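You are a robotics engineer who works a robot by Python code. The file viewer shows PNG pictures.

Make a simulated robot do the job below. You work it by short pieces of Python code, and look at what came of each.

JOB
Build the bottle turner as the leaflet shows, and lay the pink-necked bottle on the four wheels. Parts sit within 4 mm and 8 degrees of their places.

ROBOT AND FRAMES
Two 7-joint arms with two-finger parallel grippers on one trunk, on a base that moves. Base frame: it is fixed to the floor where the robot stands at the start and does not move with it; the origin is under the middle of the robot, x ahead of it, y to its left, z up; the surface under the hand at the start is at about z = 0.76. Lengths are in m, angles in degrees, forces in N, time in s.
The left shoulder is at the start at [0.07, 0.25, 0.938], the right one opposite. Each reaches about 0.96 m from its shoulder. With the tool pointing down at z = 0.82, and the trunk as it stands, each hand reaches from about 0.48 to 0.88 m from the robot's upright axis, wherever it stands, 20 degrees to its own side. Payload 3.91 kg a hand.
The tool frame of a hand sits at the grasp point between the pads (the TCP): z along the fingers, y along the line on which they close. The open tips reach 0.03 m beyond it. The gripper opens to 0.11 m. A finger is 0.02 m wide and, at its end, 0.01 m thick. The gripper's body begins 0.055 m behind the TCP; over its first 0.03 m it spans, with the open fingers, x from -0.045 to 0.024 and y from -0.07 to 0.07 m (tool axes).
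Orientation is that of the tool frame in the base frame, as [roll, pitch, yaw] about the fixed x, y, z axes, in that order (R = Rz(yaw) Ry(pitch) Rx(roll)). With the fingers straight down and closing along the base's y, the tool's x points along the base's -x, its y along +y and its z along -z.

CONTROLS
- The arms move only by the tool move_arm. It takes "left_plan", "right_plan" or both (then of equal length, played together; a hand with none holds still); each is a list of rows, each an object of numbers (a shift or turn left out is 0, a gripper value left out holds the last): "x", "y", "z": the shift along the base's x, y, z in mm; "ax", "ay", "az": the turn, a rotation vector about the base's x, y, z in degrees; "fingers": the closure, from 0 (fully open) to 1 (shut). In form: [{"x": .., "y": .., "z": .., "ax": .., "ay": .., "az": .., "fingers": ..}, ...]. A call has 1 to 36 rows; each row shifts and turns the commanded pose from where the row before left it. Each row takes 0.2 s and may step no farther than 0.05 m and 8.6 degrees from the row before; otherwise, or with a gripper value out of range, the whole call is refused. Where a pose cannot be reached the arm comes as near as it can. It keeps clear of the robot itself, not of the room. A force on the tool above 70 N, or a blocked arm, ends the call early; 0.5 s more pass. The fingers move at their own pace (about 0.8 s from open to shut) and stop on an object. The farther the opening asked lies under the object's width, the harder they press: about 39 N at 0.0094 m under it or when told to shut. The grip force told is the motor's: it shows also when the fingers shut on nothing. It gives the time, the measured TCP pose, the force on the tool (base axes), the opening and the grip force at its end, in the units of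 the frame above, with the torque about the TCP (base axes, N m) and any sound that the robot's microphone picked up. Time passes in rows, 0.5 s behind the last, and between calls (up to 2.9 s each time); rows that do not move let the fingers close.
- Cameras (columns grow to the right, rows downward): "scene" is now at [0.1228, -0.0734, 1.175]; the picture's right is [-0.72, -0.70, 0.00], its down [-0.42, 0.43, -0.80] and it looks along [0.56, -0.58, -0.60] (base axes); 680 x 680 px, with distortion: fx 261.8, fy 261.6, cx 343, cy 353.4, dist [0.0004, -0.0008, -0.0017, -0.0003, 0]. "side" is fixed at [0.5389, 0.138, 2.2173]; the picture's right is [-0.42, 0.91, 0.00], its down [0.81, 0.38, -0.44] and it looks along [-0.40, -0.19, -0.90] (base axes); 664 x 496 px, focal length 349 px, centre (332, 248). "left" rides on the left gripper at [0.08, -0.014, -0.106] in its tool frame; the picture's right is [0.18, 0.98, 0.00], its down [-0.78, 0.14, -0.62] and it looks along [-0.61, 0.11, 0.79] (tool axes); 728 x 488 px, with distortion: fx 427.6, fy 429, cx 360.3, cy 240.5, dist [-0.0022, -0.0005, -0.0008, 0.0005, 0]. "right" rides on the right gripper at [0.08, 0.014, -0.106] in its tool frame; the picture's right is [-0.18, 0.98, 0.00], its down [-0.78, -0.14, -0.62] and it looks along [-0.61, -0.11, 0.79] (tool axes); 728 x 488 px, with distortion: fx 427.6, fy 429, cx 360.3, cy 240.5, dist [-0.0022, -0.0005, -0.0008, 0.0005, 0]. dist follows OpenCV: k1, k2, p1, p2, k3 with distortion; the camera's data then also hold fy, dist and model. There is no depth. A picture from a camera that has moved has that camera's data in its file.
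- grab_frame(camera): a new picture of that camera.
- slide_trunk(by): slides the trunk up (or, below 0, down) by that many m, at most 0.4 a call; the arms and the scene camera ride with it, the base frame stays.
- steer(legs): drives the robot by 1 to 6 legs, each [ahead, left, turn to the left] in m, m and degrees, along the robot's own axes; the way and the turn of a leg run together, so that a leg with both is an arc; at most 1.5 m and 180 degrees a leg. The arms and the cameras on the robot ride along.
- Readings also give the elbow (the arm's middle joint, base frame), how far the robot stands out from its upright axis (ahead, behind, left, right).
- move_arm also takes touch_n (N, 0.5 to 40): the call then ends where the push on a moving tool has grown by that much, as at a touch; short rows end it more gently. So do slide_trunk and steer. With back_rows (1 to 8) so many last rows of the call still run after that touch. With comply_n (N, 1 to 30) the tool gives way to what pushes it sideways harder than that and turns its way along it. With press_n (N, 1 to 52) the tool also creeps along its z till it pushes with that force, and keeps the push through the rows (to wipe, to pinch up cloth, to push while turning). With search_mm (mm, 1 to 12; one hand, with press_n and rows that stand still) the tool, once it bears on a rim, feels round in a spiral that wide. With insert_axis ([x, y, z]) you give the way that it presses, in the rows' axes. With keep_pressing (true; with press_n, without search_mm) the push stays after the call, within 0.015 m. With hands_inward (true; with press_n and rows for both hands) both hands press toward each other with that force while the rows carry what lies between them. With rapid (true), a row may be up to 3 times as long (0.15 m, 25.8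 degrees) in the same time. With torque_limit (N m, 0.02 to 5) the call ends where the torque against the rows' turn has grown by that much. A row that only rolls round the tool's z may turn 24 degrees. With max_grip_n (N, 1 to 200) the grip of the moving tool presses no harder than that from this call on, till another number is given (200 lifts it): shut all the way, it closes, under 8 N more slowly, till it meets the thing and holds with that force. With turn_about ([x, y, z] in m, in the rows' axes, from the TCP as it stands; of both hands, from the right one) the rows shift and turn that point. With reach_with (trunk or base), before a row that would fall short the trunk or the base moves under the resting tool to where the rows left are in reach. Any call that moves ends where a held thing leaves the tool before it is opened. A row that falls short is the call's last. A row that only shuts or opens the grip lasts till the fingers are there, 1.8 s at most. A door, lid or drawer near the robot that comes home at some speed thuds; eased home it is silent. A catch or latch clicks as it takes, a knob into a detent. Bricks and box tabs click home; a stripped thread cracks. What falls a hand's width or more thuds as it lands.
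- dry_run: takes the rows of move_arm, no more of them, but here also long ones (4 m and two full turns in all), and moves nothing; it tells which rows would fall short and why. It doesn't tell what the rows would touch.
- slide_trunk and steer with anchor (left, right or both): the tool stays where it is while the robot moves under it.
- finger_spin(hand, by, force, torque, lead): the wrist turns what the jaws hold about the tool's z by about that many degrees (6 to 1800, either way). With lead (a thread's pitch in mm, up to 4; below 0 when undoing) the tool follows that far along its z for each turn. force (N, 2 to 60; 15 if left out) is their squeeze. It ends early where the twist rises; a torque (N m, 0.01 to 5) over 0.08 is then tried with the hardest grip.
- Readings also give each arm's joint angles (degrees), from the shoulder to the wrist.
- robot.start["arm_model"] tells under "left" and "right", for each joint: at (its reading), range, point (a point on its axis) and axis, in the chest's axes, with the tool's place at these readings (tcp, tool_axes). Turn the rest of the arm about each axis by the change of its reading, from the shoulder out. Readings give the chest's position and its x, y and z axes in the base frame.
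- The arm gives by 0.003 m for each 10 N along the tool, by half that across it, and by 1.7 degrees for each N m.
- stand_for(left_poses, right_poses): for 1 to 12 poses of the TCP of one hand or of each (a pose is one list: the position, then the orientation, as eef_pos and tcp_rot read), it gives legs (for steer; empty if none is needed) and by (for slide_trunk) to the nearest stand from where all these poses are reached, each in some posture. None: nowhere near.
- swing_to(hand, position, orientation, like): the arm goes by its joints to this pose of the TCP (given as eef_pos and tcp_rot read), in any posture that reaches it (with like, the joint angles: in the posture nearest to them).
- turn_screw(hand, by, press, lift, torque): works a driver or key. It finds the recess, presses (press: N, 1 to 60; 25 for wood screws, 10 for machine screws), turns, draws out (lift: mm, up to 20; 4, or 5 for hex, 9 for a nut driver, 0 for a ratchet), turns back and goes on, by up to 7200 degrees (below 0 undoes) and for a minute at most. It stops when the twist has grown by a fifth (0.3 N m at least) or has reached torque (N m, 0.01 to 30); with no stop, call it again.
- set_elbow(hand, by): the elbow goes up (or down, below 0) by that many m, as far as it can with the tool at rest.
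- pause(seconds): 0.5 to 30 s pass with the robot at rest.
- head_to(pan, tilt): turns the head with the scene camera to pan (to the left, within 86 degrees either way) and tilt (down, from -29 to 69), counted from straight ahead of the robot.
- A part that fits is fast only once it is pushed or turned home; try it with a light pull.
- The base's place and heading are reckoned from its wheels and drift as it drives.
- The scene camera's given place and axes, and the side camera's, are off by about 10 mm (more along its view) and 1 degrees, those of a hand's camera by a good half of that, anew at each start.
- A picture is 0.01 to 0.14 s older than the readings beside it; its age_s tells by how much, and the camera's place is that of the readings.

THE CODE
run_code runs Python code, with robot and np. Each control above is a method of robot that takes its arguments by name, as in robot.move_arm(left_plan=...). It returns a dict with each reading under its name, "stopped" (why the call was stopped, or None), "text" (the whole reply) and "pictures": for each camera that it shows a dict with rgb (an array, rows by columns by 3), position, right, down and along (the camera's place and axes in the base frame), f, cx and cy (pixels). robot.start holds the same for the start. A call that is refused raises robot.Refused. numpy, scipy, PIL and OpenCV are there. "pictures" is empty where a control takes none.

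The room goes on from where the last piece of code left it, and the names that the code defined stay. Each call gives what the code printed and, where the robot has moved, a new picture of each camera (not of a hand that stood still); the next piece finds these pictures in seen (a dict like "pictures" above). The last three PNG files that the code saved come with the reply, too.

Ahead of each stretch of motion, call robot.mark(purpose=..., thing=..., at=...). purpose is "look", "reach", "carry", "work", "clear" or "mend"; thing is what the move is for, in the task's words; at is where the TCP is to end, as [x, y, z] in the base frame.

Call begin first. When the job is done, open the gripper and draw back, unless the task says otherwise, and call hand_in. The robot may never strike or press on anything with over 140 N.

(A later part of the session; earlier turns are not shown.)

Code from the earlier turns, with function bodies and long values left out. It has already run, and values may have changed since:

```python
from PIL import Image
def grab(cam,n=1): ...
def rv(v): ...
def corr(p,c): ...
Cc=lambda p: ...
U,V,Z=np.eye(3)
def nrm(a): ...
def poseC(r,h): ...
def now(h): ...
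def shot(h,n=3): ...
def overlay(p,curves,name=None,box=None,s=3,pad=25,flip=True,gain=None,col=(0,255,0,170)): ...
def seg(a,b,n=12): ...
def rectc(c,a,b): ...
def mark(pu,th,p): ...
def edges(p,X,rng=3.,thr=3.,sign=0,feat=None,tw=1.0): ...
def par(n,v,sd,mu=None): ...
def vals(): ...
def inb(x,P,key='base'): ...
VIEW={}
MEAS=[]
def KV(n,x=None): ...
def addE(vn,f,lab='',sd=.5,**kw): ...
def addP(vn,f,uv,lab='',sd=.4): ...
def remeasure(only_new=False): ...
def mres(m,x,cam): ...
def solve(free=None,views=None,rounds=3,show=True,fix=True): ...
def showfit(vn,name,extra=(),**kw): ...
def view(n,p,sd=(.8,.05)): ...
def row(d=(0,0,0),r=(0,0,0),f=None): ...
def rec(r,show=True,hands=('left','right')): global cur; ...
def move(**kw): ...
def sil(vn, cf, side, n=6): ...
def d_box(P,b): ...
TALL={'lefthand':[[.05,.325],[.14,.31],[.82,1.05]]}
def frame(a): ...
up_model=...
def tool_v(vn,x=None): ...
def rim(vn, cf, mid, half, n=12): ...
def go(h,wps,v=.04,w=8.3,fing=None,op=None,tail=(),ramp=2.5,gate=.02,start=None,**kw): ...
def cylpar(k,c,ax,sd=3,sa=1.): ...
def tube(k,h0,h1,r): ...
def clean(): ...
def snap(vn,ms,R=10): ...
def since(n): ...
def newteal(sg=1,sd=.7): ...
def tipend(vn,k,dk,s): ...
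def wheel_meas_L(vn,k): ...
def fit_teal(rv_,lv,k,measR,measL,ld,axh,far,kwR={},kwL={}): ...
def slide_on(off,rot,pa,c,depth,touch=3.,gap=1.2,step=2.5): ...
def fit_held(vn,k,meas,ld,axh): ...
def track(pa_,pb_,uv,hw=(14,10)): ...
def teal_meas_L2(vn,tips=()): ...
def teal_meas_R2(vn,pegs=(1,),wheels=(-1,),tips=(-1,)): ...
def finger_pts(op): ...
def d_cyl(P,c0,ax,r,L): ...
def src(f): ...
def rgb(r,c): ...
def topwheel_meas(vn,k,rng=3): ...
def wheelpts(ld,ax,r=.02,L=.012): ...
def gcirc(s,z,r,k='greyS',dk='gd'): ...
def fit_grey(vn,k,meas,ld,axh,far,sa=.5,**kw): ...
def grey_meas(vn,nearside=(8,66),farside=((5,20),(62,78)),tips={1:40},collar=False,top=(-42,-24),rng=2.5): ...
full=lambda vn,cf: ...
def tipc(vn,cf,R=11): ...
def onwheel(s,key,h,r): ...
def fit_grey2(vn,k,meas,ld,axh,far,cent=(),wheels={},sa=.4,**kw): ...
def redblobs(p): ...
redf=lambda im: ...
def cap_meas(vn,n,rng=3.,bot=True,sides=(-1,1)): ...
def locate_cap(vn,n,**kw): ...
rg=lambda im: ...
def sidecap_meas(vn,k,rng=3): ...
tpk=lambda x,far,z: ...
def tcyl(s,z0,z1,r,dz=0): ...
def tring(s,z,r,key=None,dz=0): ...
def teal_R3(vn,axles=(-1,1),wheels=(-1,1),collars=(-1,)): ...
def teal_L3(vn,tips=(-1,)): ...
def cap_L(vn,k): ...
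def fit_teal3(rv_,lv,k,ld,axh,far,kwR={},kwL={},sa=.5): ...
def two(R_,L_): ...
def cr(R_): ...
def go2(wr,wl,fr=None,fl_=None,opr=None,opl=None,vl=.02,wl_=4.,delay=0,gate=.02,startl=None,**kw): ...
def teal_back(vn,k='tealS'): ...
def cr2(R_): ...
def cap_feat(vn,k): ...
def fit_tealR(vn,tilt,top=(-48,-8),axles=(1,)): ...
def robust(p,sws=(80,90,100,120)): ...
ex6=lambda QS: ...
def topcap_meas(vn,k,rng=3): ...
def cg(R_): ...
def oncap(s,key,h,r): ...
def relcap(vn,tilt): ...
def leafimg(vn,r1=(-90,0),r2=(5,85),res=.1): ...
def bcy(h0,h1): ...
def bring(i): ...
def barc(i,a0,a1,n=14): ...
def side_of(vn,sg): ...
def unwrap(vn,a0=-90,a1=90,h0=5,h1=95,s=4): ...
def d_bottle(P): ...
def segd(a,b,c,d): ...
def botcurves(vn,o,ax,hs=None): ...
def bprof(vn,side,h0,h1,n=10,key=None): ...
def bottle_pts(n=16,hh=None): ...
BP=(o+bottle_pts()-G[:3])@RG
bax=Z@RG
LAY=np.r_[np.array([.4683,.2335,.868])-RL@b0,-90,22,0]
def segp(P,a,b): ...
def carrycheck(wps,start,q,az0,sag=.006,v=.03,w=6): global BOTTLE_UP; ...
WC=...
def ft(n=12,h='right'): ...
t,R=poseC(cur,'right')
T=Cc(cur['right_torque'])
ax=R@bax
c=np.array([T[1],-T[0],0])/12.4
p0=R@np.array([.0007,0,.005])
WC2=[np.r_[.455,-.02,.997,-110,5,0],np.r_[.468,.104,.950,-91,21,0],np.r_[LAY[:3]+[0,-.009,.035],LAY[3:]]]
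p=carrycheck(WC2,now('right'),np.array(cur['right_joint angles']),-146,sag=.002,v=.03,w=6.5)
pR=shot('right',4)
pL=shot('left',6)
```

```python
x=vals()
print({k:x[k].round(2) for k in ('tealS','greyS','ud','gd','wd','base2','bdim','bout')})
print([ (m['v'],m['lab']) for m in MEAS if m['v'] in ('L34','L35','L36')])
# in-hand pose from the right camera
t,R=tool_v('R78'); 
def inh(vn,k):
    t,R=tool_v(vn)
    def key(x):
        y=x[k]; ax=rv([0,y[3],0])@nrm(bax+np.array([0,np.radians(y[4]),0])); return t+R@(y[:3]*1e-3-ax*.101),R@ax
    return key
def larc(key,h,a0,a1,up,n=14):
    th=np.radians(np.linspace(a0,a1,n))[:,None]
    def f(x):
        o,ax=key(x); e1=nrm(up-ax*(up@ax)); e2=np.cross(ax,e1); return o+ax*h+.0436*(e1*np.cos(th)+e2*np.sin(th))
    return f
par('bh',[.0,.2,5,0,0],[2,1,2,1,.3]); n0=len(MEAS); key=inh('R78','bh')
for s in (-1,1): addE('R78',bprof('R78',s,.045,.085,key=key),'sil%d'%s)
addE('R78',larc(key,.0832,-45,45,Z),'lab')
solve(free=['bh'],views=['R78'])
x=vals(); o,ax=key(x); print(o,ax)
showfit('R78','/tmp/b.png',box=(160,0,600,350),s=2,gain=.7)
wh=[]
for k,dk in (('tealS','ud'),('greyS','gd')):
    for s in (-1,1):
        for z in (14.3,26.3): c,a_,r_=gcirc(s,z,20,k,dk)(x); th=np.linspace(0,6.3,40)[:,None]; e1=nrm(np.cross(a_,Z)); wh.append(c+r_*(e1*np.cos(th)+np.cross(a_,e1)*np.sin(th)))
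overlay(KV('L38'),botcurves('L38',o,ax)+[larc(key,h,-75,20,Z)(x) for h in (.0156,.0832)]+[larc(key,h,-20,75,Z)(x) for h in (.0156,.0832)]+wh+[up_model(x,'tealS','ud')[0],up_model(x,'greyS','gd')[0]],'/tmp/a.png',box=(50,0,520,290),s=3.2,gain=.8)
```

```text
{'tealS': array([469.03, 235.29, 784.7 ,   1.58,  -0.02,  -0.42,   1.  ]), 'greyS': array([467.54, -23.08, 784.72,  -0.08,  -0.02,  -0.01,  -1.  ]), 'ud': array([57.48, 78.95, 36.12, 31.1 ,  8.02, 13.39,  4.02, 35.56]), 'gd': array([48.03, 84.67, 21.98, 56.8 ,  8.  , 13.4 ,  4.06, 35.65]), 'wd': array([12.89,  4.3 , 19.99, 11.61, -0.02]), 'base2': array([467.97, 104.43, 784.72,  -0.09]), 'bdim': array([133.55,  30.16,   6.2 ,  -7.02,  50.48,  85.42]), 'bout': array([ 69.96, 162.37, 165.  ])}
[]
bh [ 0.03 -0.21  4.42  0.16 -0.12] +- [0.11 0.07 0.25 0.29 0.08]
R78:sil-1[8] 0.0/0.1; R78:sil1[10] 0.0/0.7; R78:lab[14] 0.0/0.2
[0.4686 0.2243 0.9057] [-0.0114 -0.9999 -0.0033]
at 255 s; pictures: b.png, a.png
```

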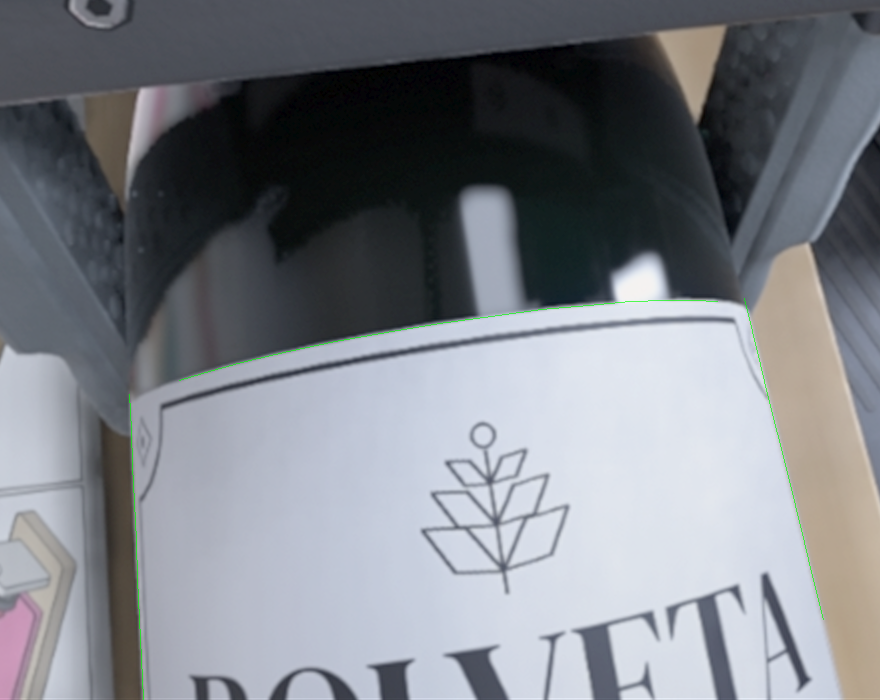

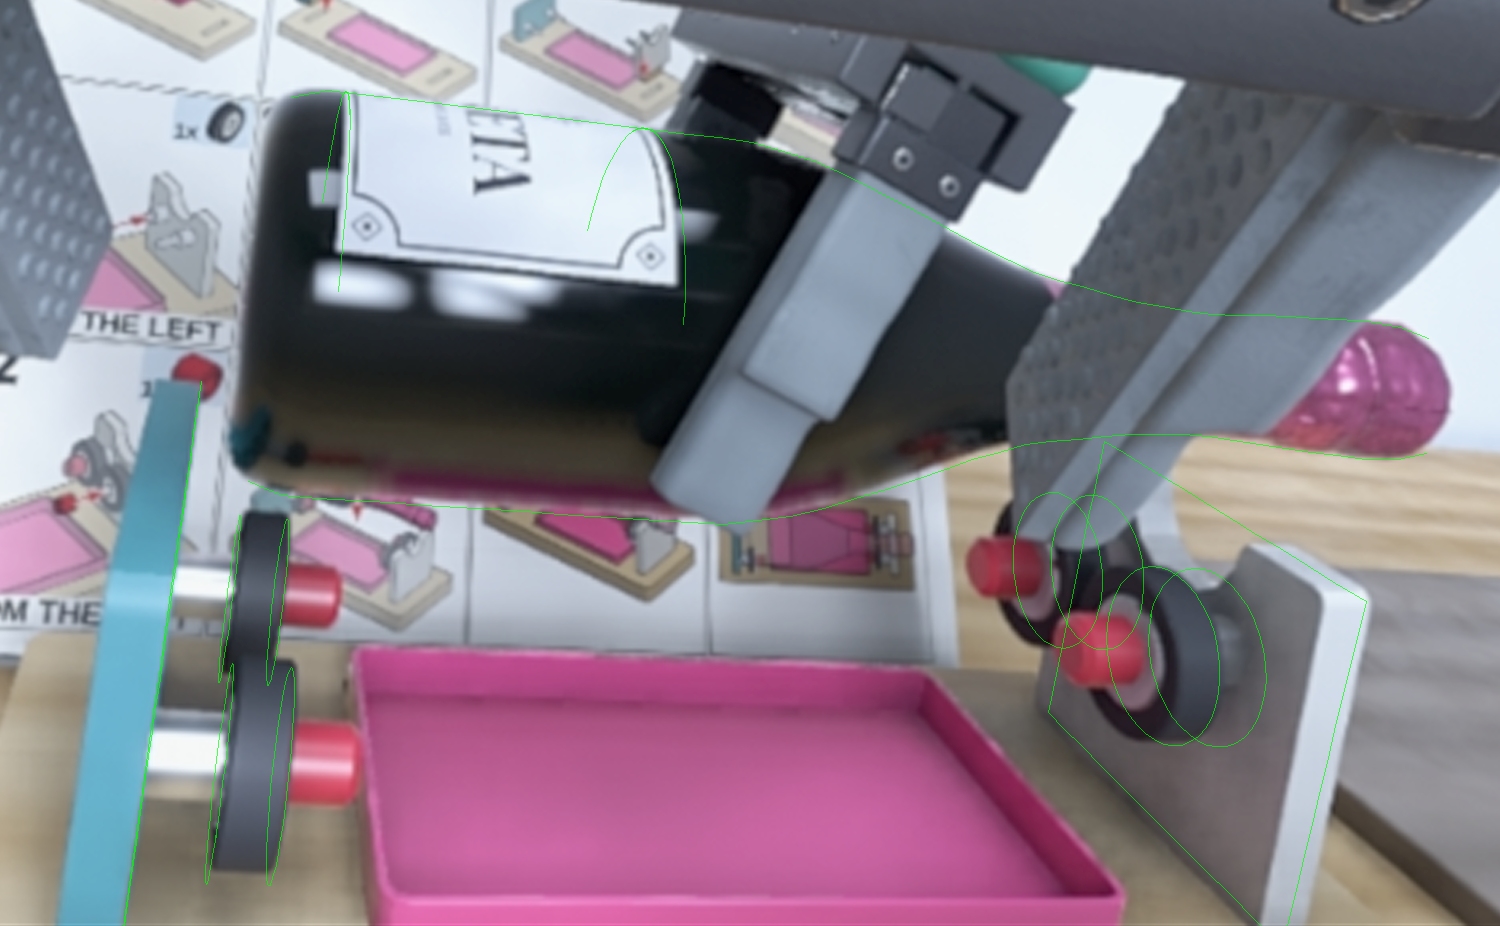

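```python
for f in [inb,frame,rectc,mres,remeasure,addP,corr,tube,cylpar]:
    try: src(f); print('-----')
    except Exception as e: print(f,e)
x=vals(); print(x['tray'],x['tdim'],x['c_left'],x['c_right'],x['cd'])
b=x['base2']; Rb=rv([0,0,b[3]]); bo=x['bout']
def bpt(p): return lambda x:(x['base2'][:3]+np.array(p,float)@rv([0,0,x['base2'][3]]).T)*1e-3
outl=bpt([[-70,-162.4,0],[70,-162.4,0],[70,162.4,0],[-70,162.4,0],[-70,-162.4,0]])(x)
outl=np.vstack([seg(outl[i],outl[i+1],20) for i in range(4)])
overlay(KV('L37'),[outl]+wh+[up_model(x,'tealS','ud')[0],up_model(x,'greyS','gd')[0]],'/tmp/a.png',box=(60,0,570,200),s=3,gain=.8)
overlay(KV('L38'),[outl]+wh+[up_model(x,'greyS','gd')[0]],'/tmp/b.png',box=(75,0,245,165),s=6.6,gain=.7)
ps=grab('scene',6); pd=grab('side',6)
im1=Image.fromarray(ps['rgb']).crop((240,360,370,445)).resize((780,510),Image.BICUBIC); im2=Image.fromarray(pd['rgb']).crop((230,325,350,425)).resize((612,510),Image.BICUBIC)
im=Image.new('RGB',(1392,510)); im.paste(im1,(0,0)); im.paste(im2,(780,0)); im.save('/tmp/c.png')
```

```text
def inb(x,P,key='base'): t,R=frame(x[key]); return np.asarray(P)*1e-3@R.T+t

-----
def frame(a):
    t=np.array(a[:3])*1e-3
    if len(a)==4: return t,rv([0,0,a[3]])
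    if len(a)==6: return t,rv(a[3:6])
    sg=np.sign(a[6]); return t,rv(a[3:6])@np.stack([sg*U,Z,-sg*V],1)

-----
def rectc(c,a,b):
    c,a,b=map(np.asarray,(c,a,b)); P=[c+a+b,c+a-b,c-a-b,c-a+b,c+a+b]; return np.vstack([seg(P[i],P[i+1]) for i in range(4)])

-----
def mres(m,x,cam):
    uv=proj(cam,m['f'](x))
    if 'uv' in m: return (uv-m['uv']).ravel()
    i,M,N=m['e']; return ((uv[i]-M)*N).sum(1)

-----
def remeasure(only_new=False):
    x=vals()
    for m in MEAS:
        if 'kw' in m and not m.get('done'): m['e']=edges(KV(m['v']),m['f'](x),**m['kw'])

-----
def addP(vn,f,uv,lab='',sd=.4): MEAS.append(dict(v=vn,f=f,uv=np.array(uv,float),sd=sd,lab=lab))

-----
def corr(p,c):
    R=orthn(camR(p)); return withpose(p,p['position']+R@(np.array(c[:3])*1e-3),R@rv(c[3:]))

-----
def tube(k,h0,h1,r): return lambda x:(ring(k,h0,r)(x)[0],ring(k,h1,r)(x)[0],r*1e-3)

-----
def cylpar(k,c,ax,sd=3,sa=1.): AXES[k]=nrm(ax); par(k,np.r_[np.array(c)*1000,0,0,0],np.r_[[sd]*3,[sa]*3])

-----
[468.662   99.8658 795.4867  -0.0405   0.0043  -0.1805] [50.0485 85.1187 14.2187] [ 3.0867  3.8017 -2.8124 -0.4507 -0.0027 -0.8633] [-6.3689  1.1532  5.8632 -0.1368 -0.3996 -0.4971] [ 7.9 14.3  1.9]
at 255 s; pictures: a.png, b.png, c.png
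```

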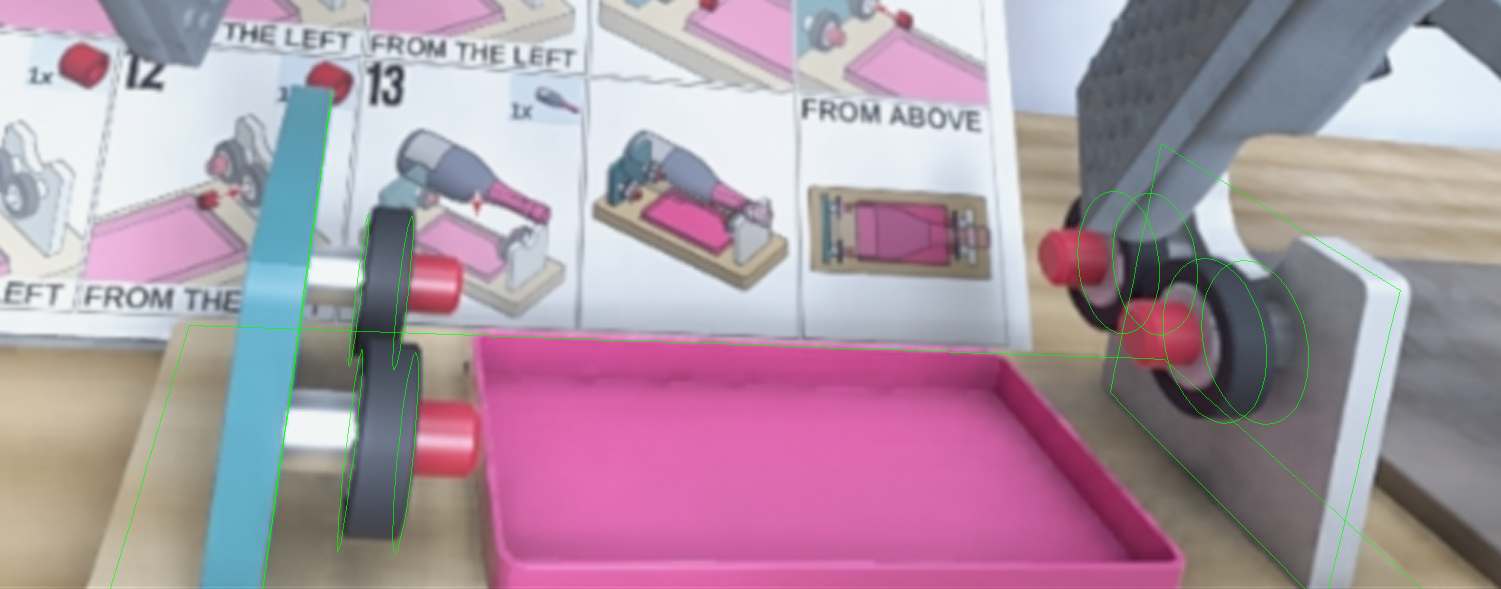

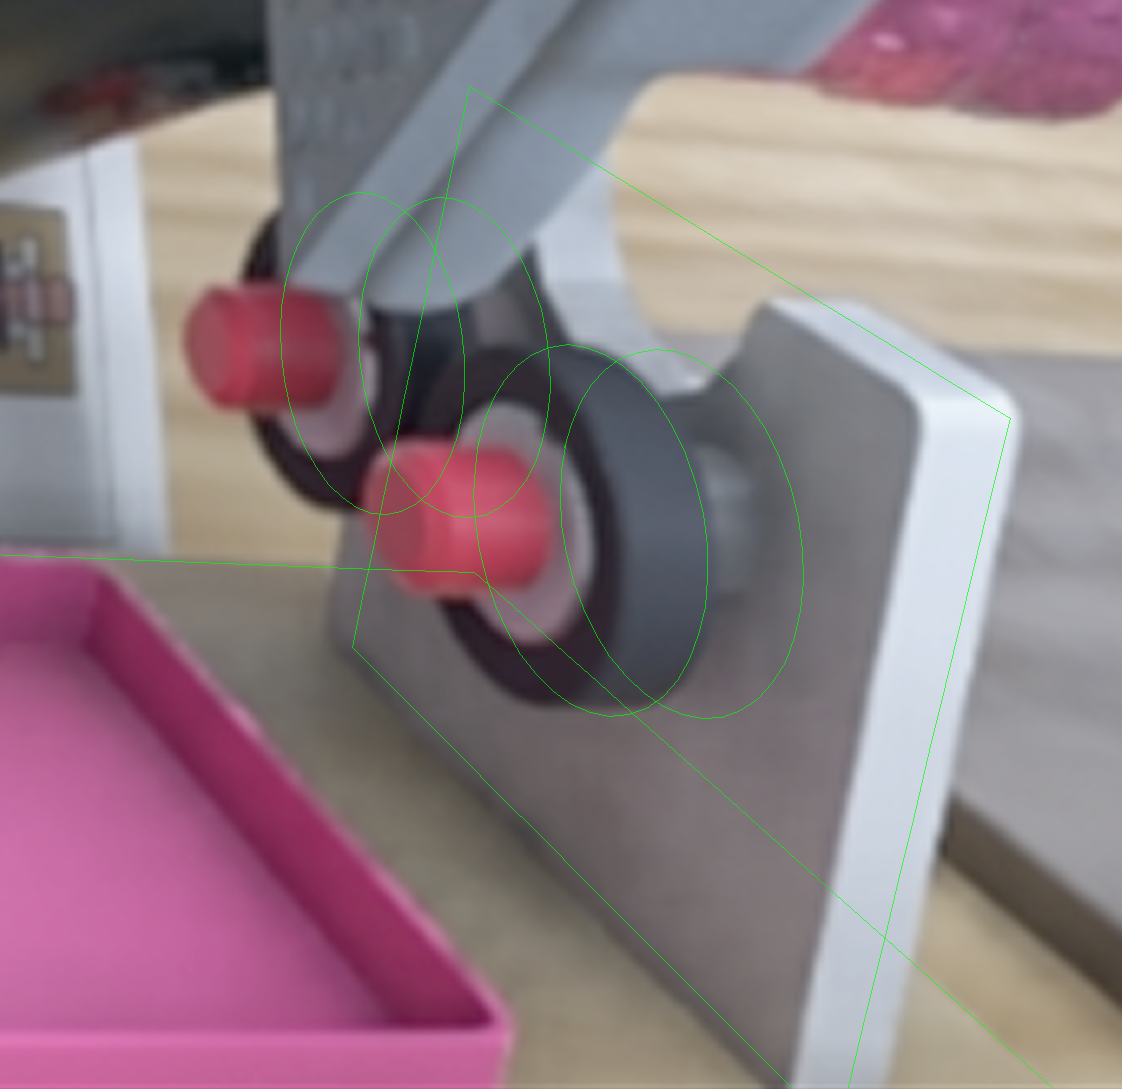

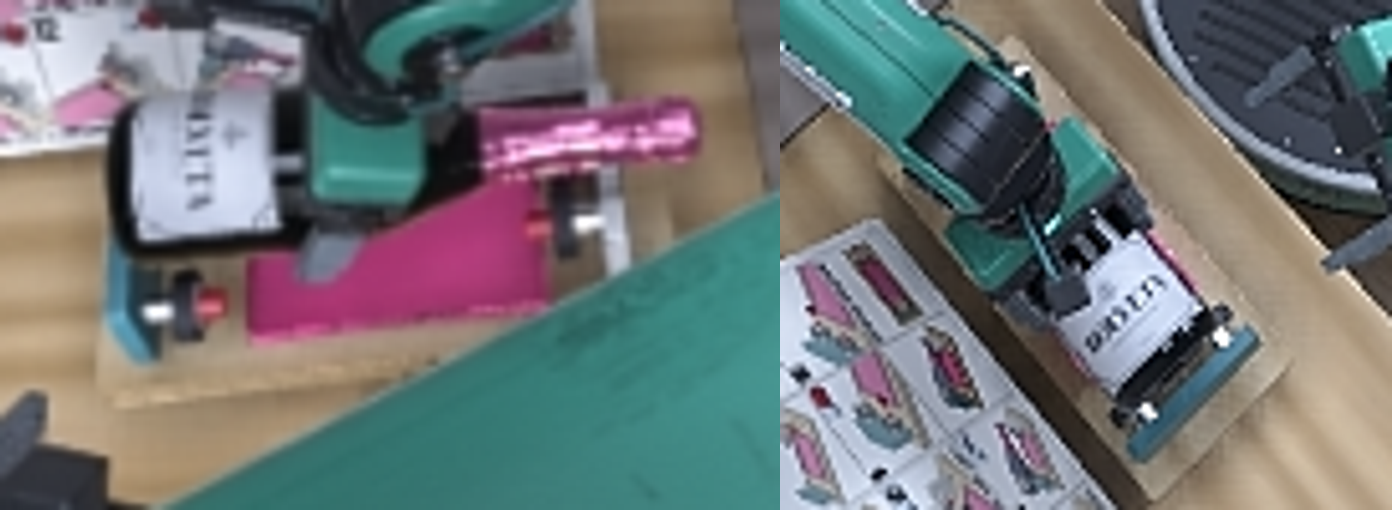

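```python
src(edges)
clean(); x=vals()
par('gF',np.r_[x['greyS'][:3]+[0,2,0],-4.5,0,0,-1],[1,3,.7,6,1,1.5,1e-4],mu=x['greyS']); par('tF',x['tealS'],[1,3,.7,6,1,1.5,1e-4]); par('v_L37',np.zeros(6),[2,2,2,.3,.3,.3]); par('yF',x['tray'],[1,2,.5,.1,.1,.5]); par('bF',x['base2'],[1,2,.3,.3])
par('wF',[14.3,14.3,14.3,14.3],.7)
n0=len(MEAS)
def L3(a,b,key,n=8): return lambda x: inb(x,seg(np.array(a,float),np.array(b,float),n),key)
def scene_meas(vn,gk,tk,bottle=False):
    addE(vn,L3([48,28,0],[48,78,0],gk),'g_near'); addE(vn,L3([48,28,-10],[48,78,-10],gk),'g_back'); addE(vn,L3([24,84.7,0],[42,84.7,0],gk,5),'g_top'); addE(vn,L3([-42,0,0],[25,0,0],gk),'g_bot',sd=1)
    addE(vn,L3([-48,5,0],[-48,18,0],gk,4),'g_far',sd=1)
    wc=lambda i,s,dz,r,k,dk:(lambda x: gcirc(s,x['wF'][i]+dz,r,k,dk)(x))
    addE(vn,rim(vn,wc(0,1,11.6,20,gk,'gd'),10,60),'gwN'); addE(vn,rim(vn,wc(0,1,0,20,gk,'gd'),10,55),'gwNb')
    addE(vn,L3([-57.5,15,0],[-57.5,55,0],tk),'t_near'); addE(vn,L3([-57.5,15,-10],[-57.5,70,-10],tk),'t_back'); addE(vn,L3([-50,79,0],[50,79,0],tk),'t_top'); addE(vn,L3([-50,79,-10],[50,79,-10],tk),'t_topb')
    addE(vn,rim(vn,wc(2,-1,11.6,20,tk,'ud'),0,60),'twN'); addE(vn,rim(vn,wc(2,-1,0,20,tk,'ud'),0,60),'twNb')
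    for sd_ in (-1,1): addE(vn,sil(vn,lambda x:(wc(2,-1,2,20,tk,'ud')(x)[0],wc(2,-1,10,20,tk,'ud')(x)[0],.02),sd_,4),'twS')
    if not bottle:
        addE(vn,L3([50,-75,0],[50,75,0],'yF'),'y_far')
    addE(vn,L3([-42,85.1,0],[20 if bottle else 42,85.1,0],'yF'),'y_l'); addE(vn,L3([-42,-85.1,0],[20 if bottle else 42,-85.1,0],'yF'),'y_r')
    addE(vn,L3([-40,165,0],[60,165,0],'bF'),'b_l')
scene_meas('L37','gF','tF')
showfit('L37','/tmp/a.png',box=(60,0,570,200),s=3,gain=.8)
solve(free=['v_L37','gF','tF','yF','bF','wF'],views=['L37'],fix=False,rounds=4)
showfit('L37','/tmp/b.png',box=(60,0,570,200),s=3,gain=.8)
```

```text
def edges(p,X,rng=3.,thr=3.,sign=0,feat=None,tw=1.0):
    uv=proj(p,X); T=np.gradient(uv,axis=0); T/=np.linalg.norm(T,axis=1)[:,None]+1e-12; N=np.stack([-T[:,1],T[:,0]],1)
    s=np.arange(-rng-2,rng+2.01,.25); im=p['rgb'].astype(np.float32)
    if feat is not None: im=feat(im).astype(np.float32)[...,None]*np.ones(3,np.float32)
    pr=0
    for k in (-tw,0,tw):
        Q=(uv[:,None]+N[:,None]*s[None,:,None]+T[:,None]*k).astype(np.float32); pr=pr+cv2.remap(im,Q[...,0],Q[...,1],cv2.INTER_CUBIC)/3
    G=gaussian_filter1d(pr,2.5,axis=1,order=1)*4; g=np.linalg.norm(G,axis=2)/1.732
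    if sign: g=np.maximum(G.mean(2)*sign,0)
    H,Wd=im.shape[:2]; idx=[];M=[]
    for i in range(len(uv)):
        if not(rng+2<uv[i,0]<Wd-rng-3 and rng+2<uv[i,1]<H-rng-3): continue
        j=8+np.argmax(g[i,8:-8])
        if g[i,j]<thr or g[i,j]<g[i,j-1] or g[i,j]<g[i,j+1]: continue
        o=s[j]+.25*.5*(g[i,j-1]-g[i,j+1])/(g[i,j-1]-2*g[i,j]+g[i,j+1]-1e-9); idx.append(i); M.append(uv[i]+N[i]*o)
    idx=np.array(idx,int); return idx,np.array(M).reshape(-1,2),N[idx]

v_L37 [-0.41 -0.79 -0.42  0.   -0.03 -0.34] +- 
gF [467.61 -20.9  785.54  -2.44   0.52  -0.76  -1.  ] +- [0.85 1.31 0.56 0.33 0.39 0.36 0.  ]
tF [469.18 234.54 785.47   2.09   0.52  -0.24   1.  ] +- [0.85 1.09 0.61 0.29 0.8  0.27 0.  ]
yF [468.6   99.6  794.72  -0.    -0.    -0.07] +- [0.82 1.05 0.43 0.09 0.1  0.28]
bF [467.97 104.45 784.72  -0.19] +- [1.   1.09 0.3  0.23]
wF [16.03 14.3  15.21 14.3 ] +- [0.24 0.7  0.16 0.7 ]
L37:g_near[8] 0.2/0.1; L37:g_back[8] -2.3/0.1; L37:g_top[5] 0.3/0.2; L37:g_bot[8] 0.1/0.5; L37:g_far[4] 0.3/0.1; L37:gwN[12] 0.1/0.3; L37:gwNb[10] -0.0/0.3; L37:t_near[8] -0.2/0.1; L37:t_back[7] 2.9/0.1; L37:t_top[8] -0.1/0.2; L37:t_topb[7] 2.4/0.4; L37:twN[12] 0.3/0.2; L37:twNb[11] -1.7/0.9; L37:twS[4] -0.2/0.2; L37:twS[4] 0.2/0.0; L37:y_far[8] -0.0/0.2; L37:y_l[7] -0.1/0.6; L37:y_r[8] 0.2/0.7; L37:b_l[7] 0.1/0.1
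at 255 s; pictures: a.png, b.png
```

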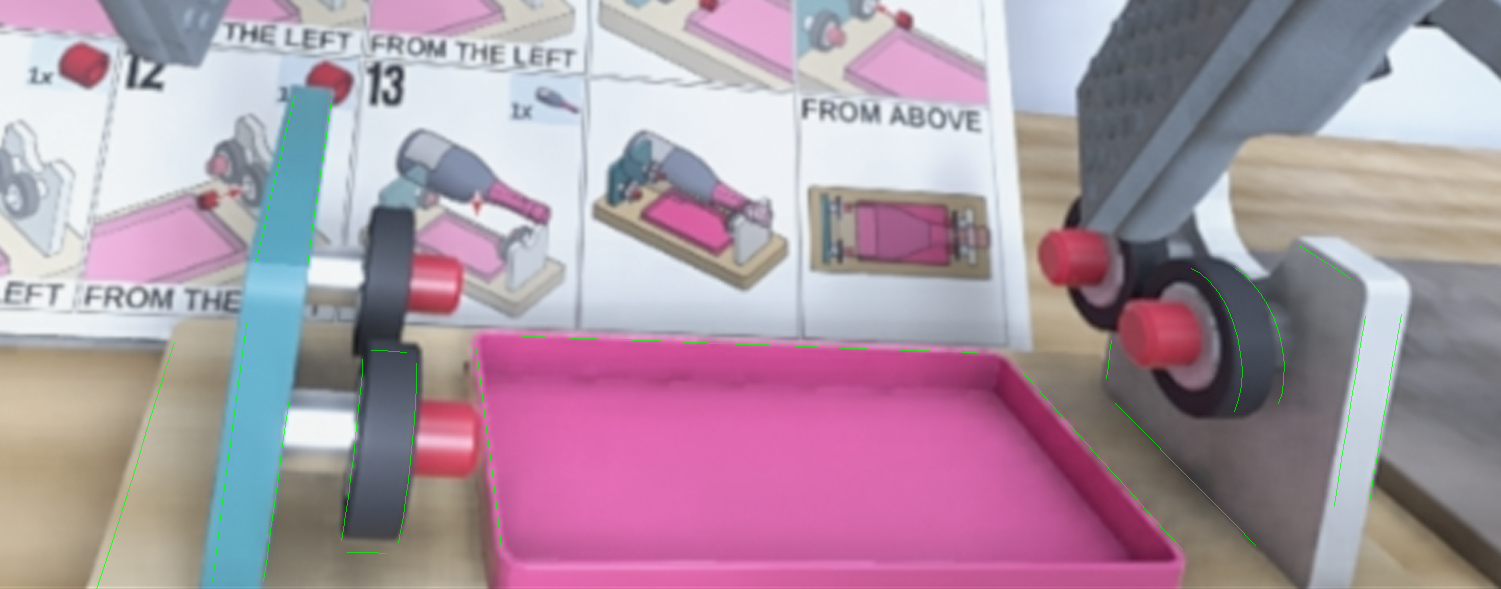

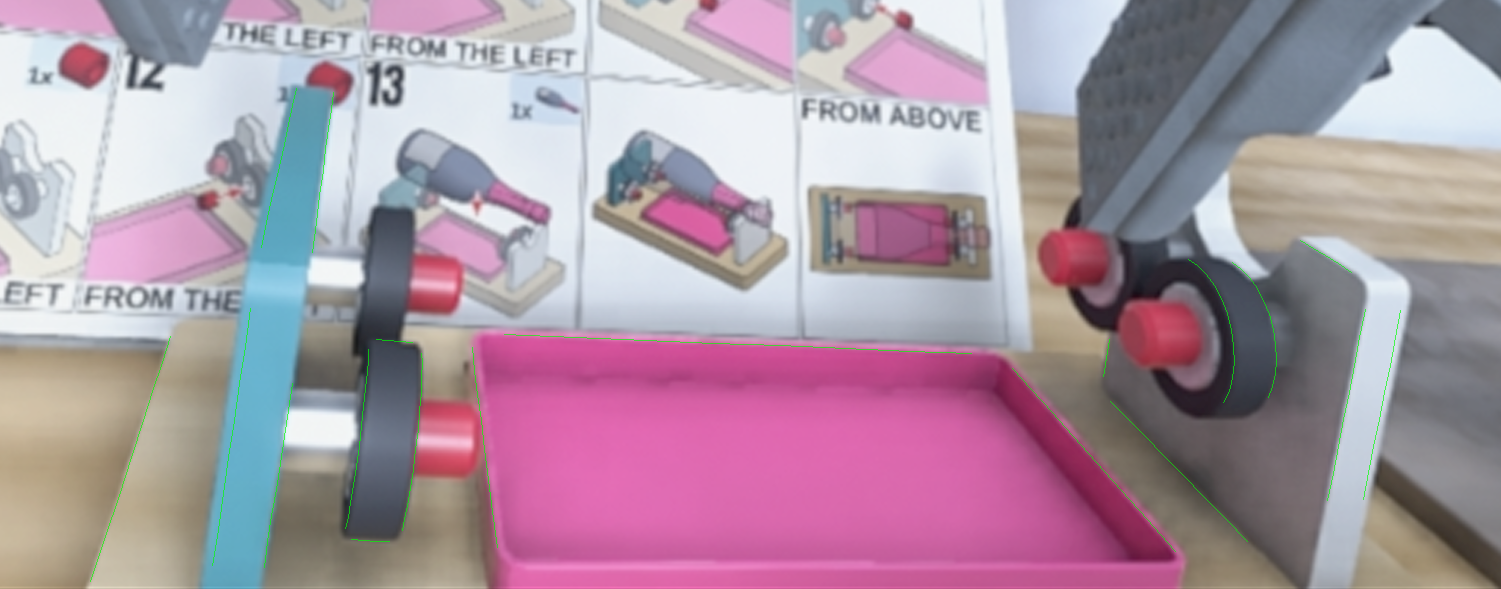

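```python
clean(); x=vals()
par('bF',[468.3,106.9,784.72,-.09],[1,1.5,.3,.3]); par('gF',x['gF'],[1,1,.5,6,.7,1,1e-4],mu=[467.54,-20.6,784.72,0,0,0,-1]); par('tF',x['tF'],[1,1,.5,6,.7,1,1e-4],mu=[469.03,234.6,784.72,0,0,-.3,1])
def scene_meas(vn,gk,tk,bottle=False):
    addE(vn,L3([48,28,0],[48,78,0],gk),'g_near'); addE(vn,L3([48,28,-12],[48,78,-12],gk),'g_back'); addE(vn,L3([24,84.7,0],[42,84.7,0],gk,5),'g_top'); addE(vn,L3([-42,0,0],[25,0,0],gk),'g_bot',sd=1)
    addE(vn,L3([-48,5,0],[-48,18,0],gk,4),'g_far',sd=1)
    wc=lambda i,s,dz,r,k,dk:(lambda x: gcirc(s,x['wF'][i]+dz,r,k,dk)(x))
    addE(vn,rim(vn,wc(0,1,11.8,20,gk,'gd'),10,60),'gwN'); addE(vn,rim(vn,wc(0,1,0,20,gk,'gd'),10,55),'gwNb')
    addE(vn,L3([-57.5,15,0],[-57.5,55,0],tk),'t_near'); addE(vn,L3([-57.5,15,-12],[-57.5,70,-12],tk),'t_back'); addE(vn,L3([-50,79,0],[50,79,0],tk),'t_top'); addE(vn,L3([-50,79,-12],[50,79,-12],tk),'t_topb')
    addE(vn,rim(vn,wc(2,-1,11.8,20,tk,'ud'),0,60),'twN'); addE(vn,rim(vn,wc(2,-1,0,20,tk,'ud'),0,60),'twNb',sd=1.5)
    for sd_ in (-1,1): addE(vn,sil(vn,lambda x:(wc(2,-1,2,20,tk,'ud')(x)[0],wc(2,-1,10,20,tk,'ud')(x)[0],.02),sd_,4),'twS')
    if not bottle: addE(vn,L3([50,-75,0],[50,75,0],'yF'),'y_far')
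    addE(vn,L3([-42,85.1,0],[0 if bottle else 42,85.1,0],'yF'),'y_l'); addE(vn,L3([-42,-85.1,0],[20 if bottle else 42,-85.1,0],'yF'),'y_r')
    addE(vn,L3([-40,162.4,0],[60,162.4,0],'bF'),'b_l')
def bkey(k): return lambda x:(x[k][:3]*1e-3,nrm(np.array([np.radians(x[k][3]),-1,np.radians(x[k][4])])))
def bot_meas(vn,k):
    key=bkey(k); x=vals()
    for s in (-1,1):
        f=bprof(vn,s,.016,.085,key=key); top=f(x)[:,2].mean()>x[k][2]*1e-3
        addE(vn,f,'body%d'%top,sd=1.)
        addE(vn,bprof(vn,s,.274,.286,n=4,key=key),'head%d'%top,sd=1.)
        addE(vn,bprof(vn,s,.152,.178,n=5,key=key),'sh%d'%top,sd=1.)
    sg=1 if larc(key,0,30,31,Z)(x)[0,0]<x[k][0]*1e-3 else -1
    for h in (.0156,.0832): addE(vn,larc(key,h,-10*sg,58*sg,Z),'lab')
par('v_L38',x['v_L37'],[2,2,2,.3,.3,.3],mu=np.zeros(6))
o,ax=inh('R78','bh')(x); par('B38',np.r_[o*1000,np.degrees(ax[0]),np.degrees(ax[2])],[1.2,1.5,1.5,.35,.5])
scene_meas('L38','gF','tF'); bot_meas('L38','B38')
solve(free=['v_L38','gF','tF','yF','bF','wF','B38'],views=['L38'],fix=False,rounds=4)
showfit('L38','/tmp/a.png',box=(50,0,560,290),s=3,gain=.8)
def seat(x,gk='gF',tk='tF',rn=15.0):
    out=[]
    for k,dk,r in ((tk,'ud',43.45),(gk,'gd',rn)):
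        a,b=[gcirc(s,21,20,k,dk)(x)[0]*1000 for s in (-1,1)]; out.append((a+b)/2+Z*np.sqrt((r+20)**2-(np.linalg.norm(a-b)/2)**2))
    return np.array(out)
def gaps(k,gk='gF',tk='tF'):
    x=vals(); S=seat(x,gk,tk); o,ax=bkey(k)(x)
    for s in S: h=(s[1]-o[1]*1000)/ax[1]; print('h %.0f'%h,'seat',s.round(1),'axis-seat',(o*1000+ax*h-s).round(1))
    print('foot v %.1f'%(o[1]*1000),'teal top',(inb(x,[0,79,0],tk)*1000).round(1))
gaps('B38')
```

```text
v_L38 [-0.81  0.59 -3.42  0.1   0.   -0.35] +- 
gF [467.35 -21.19 785.29  -2.44   0.47  -0.45  -1.  ] +- [0.78 0.72 0.43 0.3  0.35 0.32 0.  ]
tF [469.18 234.67 784.66   1.99   0.24  -0.3    1.  ] +- [0.8  0.6  0.45 0.22 0.58 0.2  0.  ]
yF [469.7  100.11 794.83   0.05  -0.02  -0.08] +- [0.79 0.61 0.4  0.09 0.1  0.27]
bF [468.3  107.56 784.73  -0.14] +- [1.   0.63 0.3  0.22]
wF [15.99 14.3  15.1  14.3 ] +- [0.22 0.7  0.15 0.7 ]
B38 [468.4  224.72 906.15  -0.82   0.07] +- [0.81 0.65 0.59 0.25 0.16]
L38:g_near[8] 0.1/0.0; L38:g_back[8] -0.1/0.1; L38:g_top[5] 0.3/0.1; L38:g_bot[7] 0.0/1.2; L38:g_far[4] 0.0/0.1; L38:gwN[12] -0.0/0.2; L38:gwNb[10] 0.1/0.4; L38:t_near[8] 0.1/0.2; L38:t_back[8] -0.1/0.1; L38:t_top[8] 0.1/0.1; L38:t_topb[7] 0.0/0.6; L38:twN[12] 0.2/0.2; L38:twNb[11] -1.6/0.9; L38:twS[4] -0.1/0.1; L38:twS[4] 0.1/0.0; L38:y_far[8] -0.3/0.8; L38:y_l[7] -0.3/1.2; L38:y_r[8] 0.2/0.1; L38:b_l[7] 0.0/0.1; L38:body1[8] -0.2/1.7; L38:head1[3] -0.8/0.8; L38:sh1[5] -0.2/1.5; L38:body0[8] 0.9/0.7; L38:head0[4] 0.1/0.3; L38:sh0[5] -0.3/0.1; L38:lab[14] -0.1/0.9; L38:lab[13] 0.0/1.0
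h 12 seat [469.2 212.6 867.2] axis-seat [-1.  0. 39.]
h 223 seat [468.    2.2 868.4] axis-seat [-2.8  0.  38. ]
foot v 224.7 teal top [469.5 231.9 863.6]
at 255 s; pictures: a.png
```

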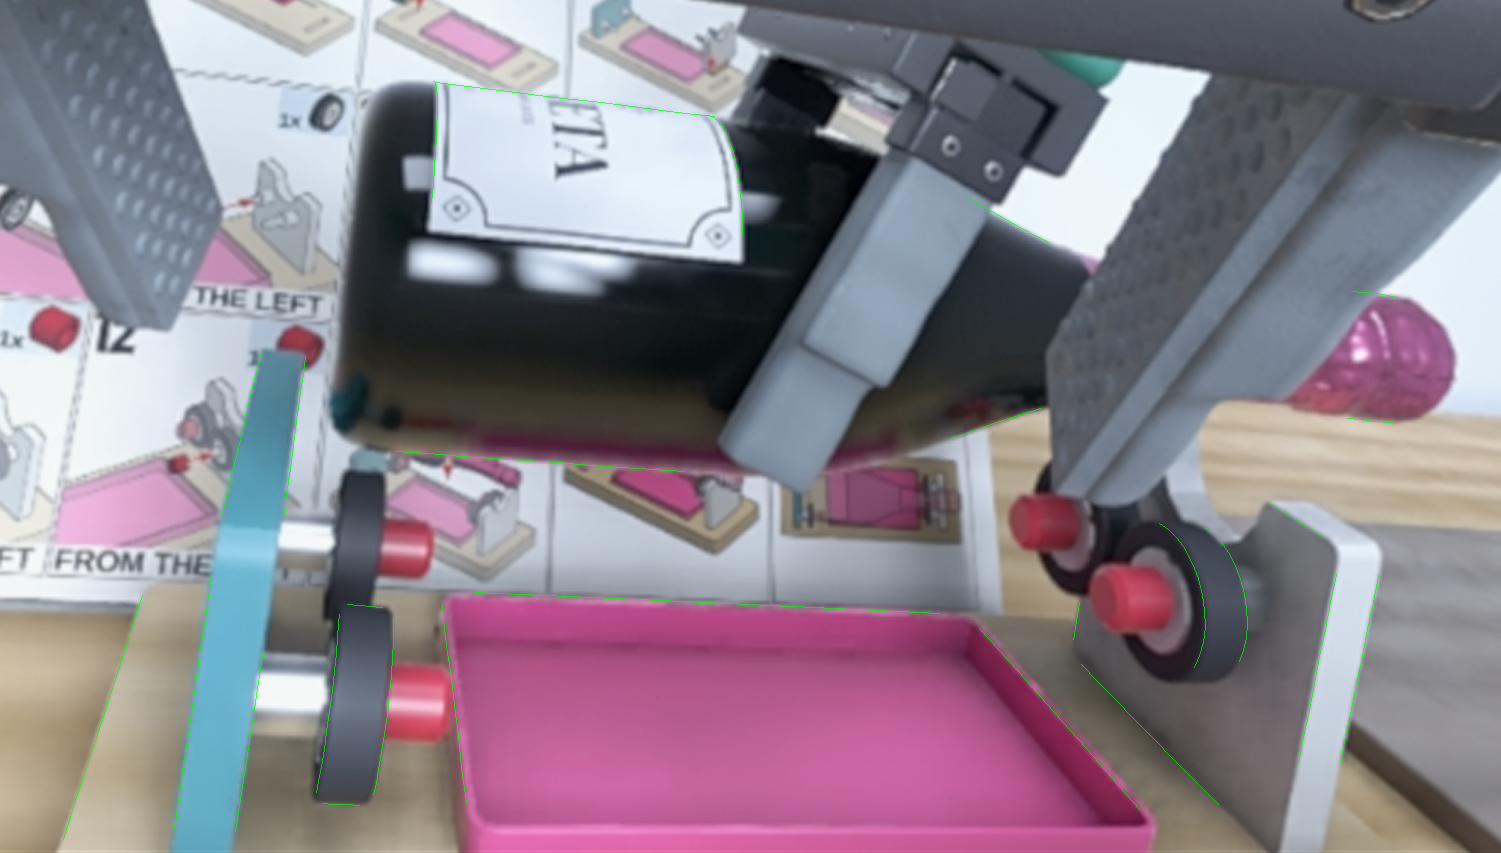

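```python
for m in MEAS: m['done']=True
mark('carry','pink-necked bottle',LAY)
rows=[row((.3,0,-4),(0,0,.1)),row((.5,.5,-8),(0,0,.15)),row((.4,1,-9),(0,0,.15)),row((.2,1,-7)),row((0,1,-4.5)),row((0,1.5,-2.5)),row((0,2,0)),row((0,2,0)),row((0,1.5,0)),row((0,1,0)),row(),row()]
r=move(right_plan=rows,touch_n=5)
def look(n,Bp,dB,gk0,tk0,dt=0,dg=0):
    clean(); x=vals(); vn='L%d'%n; view(vn,shot('left',6)); par('v_'+vn,x['v_L38'],[.05,.05,.05,.01,.01,.01])
    for k in ('position','right','down','along'): VIEW[vn][k]=VIEW['L38'][k]
    par('B%d'%n,x[Bp]+np.array(dB),[1,2,2,.3,.5]); par('g%d'%n,x[gk0]+np.r_[0,-dg*.2,0,dg,0,0,0],[.3,2,.5,6,.3,.5,1e-4]); par('t%d'%n,x[tk0]+np.r_[0,-dt*.2,0,dt,0,0,0],[.3,2,.5,6,.3,.5,1e-4])
    scene_meas(vn,'g%d'%n,'t%d'%n,True); bot_meas(vn,'B%d'%n)
    solve(free=['v_'+vn,'g%d'%n,'t%d'%n,'bF','wF','B%d'%n],views=[vn],fix=False,rounds=4)
    showfit(vn,'/tmp/a.png',box=(50,0,560,250),s=3,gain=.8); gaps('B%d'%n,'g%d'%n,'t%d'%n)
look(39,'B38',[.7,11.5,-35,.4,0],'gF','tF',dt=-2.5)
```

```text
t 258.0 stop None
  right [0.4685 0.1335 0.8734] q [  55   28 -104   92 -130   42   10] sw 95 F [  0.1  -0.3 -13.3] T [-0.09  0.02  0.  ] op 0.087 39.1
v_L39 [-0.8   0.58 -3.42  0.1   0.01 -0.35] +- 
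g39 [467.25 -21.23 785.39  -2.42   0.51  -0.5   -1.  ] +- [0.28 0.39 0.31 0.27 0.22 0.26 0.  ]
t39 [469.19 235.08 784.95  -1.37   0.31  -0.33   1.  ] +- [0.28 0.25 0.3  0.19 0.26 0.13 0.  ]
bF [468.3  107.46 784.72  -0.17] +- [1.   0.18 0.3  0.21]
wF [16.05 14.3  15.23 14.3 ] +- [0.18 0.7  0.12 0.7 ]
B39 [468.15 236.02 870.77  -0.28  -0.12] +- [0.52 0.2  0.32 0.21 0.16]
L39:g_near[8] 0.1/0.1; L39:g_back[8] -0.1/0.1; L39:g_top[5] 0.3/0.2; L39:g_bot[6] -0.3/1.1; L39:g_far[4] -0.0/0.1; L39:gwN[11] 0.2/0.3; L39:gwNb[10] 0.0/0.4; L39:t_near[8] 0.2/0.6; L39:t_back[8] -0.0/1.1; L39:t_top[8] -0.0/0.7; L39:t_topb[8] 0.1/0.1; L39:twN[12] 0.2/0.2; L39:twNb[12] -1.2/1.1; L39:twS[4] 0.1/0.3; L39:twS[4] -0.0/0.0; L39:y_l[7] -0.4/1.3; L39:y_r[8] 0.1/0.7; L39:b_l[7] 0.0/0.1; L39:body1[9] 0.0/0.7; L39:head1[3] -1.3/2.5; L39:sh1[3] -0.4/0.3; L39:body0[10] 0.3/0.9; L39:head0[1] 0.5/0.0; L39:sh0[5] -0.1/0.8; L39:lab[14] -0.1/0.8; L39:lab[13] 0.1/0.9
h 21 seat [469.2 214.8 868.7] axis-seat [-1.2  0.   2. ]
h 234 seat [467.9   2.1 868.5] axis-seat [-0.9 -0.   1.8]
foot v 236.0 teal top [469.6 237.  863.9]
at 258 s; pictures: scene, right, side, a.png
```

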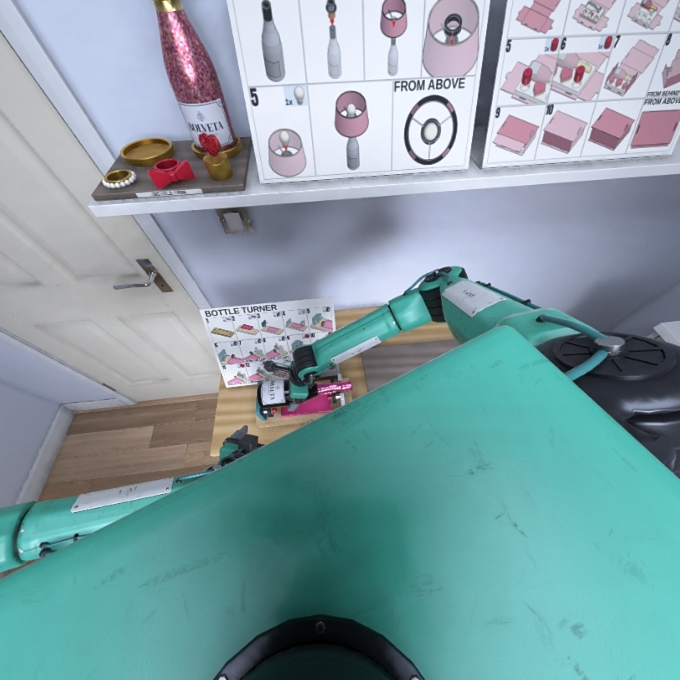

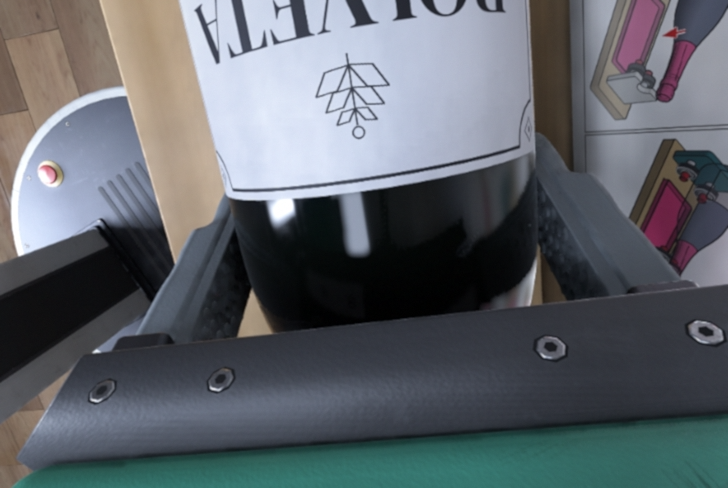

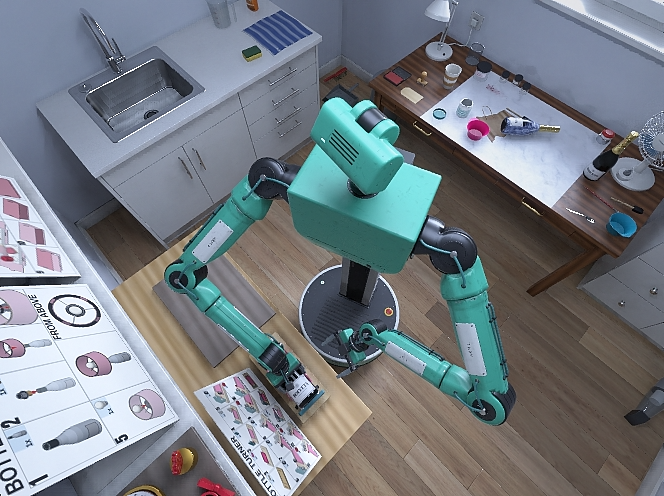

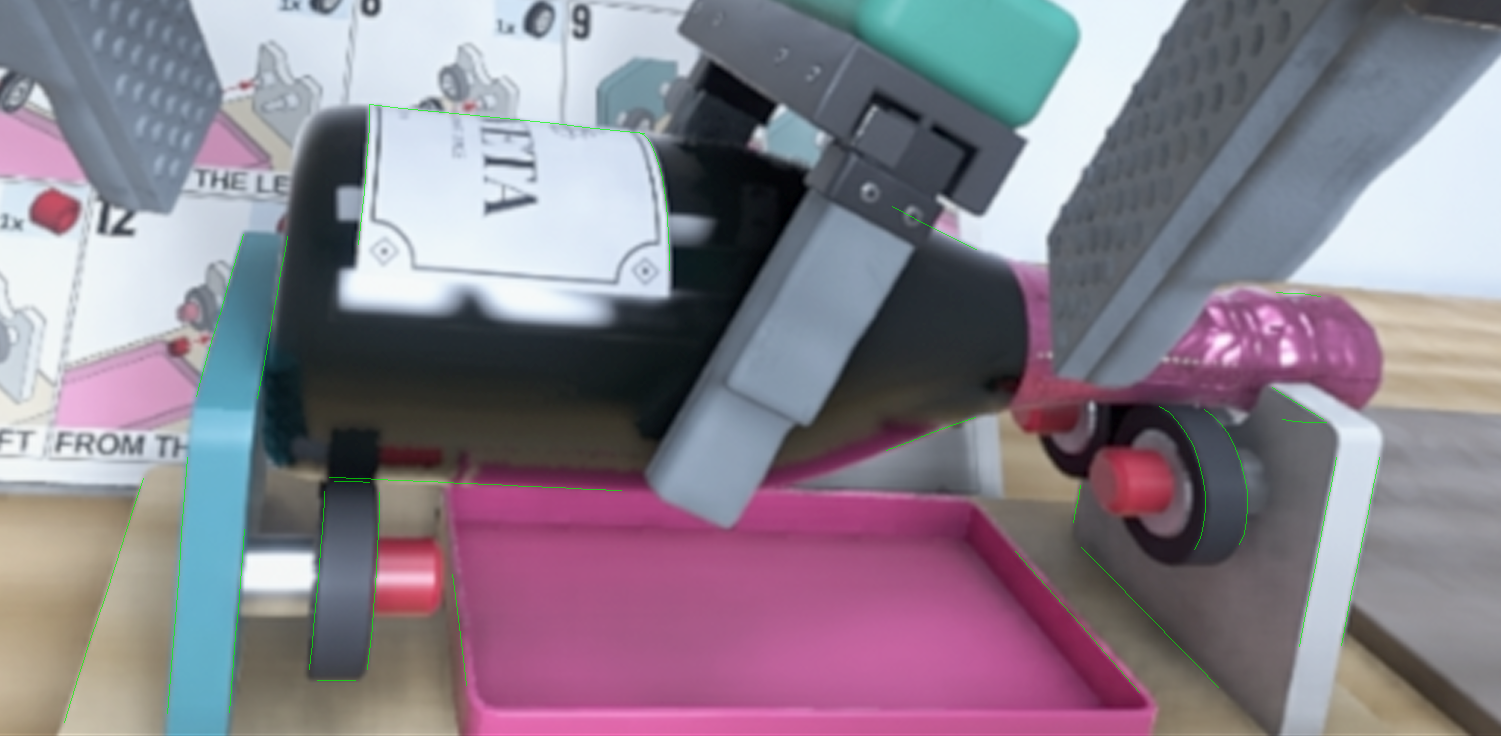

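```python
for m in MEAS: m['done']=True
rows=[row((.3,0,-1.5)),row((.2,0,-1.5)),row((0,0,-1.2)),row((0,-.8,-.6)),row((0,-1.2,-.4)),row((0,-1.1,-.3)),row(),row(),row()]
r=move(right_plan=rows,touch_n=16)
look(40,'B39',[.5,-2.7,-2.2,0,0],'g39','t39',dt=1.6,dg=1.5)
```

```text
t 260.0 stop None
  right [0.4693 0.131  0.8718] q [  55   29 -104   92 -130   42   10] sw 95 F [ 0.9  2.2 -3.3] T [-0.27 -0.03 -0.1 ] op 0.087 39.1
v_L40 [-0.8   0.59 -3.41  0.1   0.01 -0.35] +- 
g40 [467.16 -21.15 785.56  -0.97   0.51  -0.58  -1.  ] +- [0.28 0.4  0.32 0.28 0.22 0.26 0.  ]
t40 [469.11 234.91 784.94   1.08   0.22  -0.22   1.  ] +- [0.28 0.26 0.3  0.19 0.26 0.14 0.  ]
bF [468.3  107.28 784.72  -0.15] +- [1.   0.18 0.3  0.21]
wF [15.64 14.3  14.98 14.3 ] +- [0.19 0.7  0.12 0.7 ]
B40 [468.81 233.54 869.25  -0.23  -0.2 ] +- [0.53 0.21 0.33 0.21 0.14]
L40:g_near[8] 0.0/0.1; L40:g_back[8] -0.1/0.1; L40:g_top[5] 0.2/0.7; L40:g_bot[4] -0.2/0.9; L40:g_far[4] 0.1/0.2; L40:gwN[12] 0.2/0.2; L40:gwNb[11] -0.2/0.9; L40:t_near[8] 0.1/0.3; L40:t_back[8] -0.1/0.3; L40:t_top[8] -0.2/0.4; L40:t_topb[8] 0.1/0.8; L40:twN[12] 0.1/0.2; L40:twNb[11] -1.2/1.3; L40:twS[4] 0.2/0.3; L40:twS[4] -0.1/0.1; L40:y_l[7] -0.4/1.6; L40:y_r[8] 0.0/0.1; L40:b_l[7] -0.0/0.1; L40:body1[8] -0.3/1.6; L40:head1[4] -0.6/0.4; L40:sh1[4] 0.6/1.1; L40:body0[10] 0.1/0.7; L40:head0[0] 0.0/0.0; L40:sh0[5] 0.1/0.2; L40:lab[14] -0.1/1.2; L40:lab[14] -0.0/0.8
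h 20 seat [469.1 213.3 867.8] axis-seat [-0.4  0.   1.4]
h 233 seat [467.9   0.8 869.2] axis-seat [ 0.  -0.  -0.8]
foot v 233.5 teal top [469.4 233.4 863.9]
at 260 s; pictures: scene, side, a.png
```

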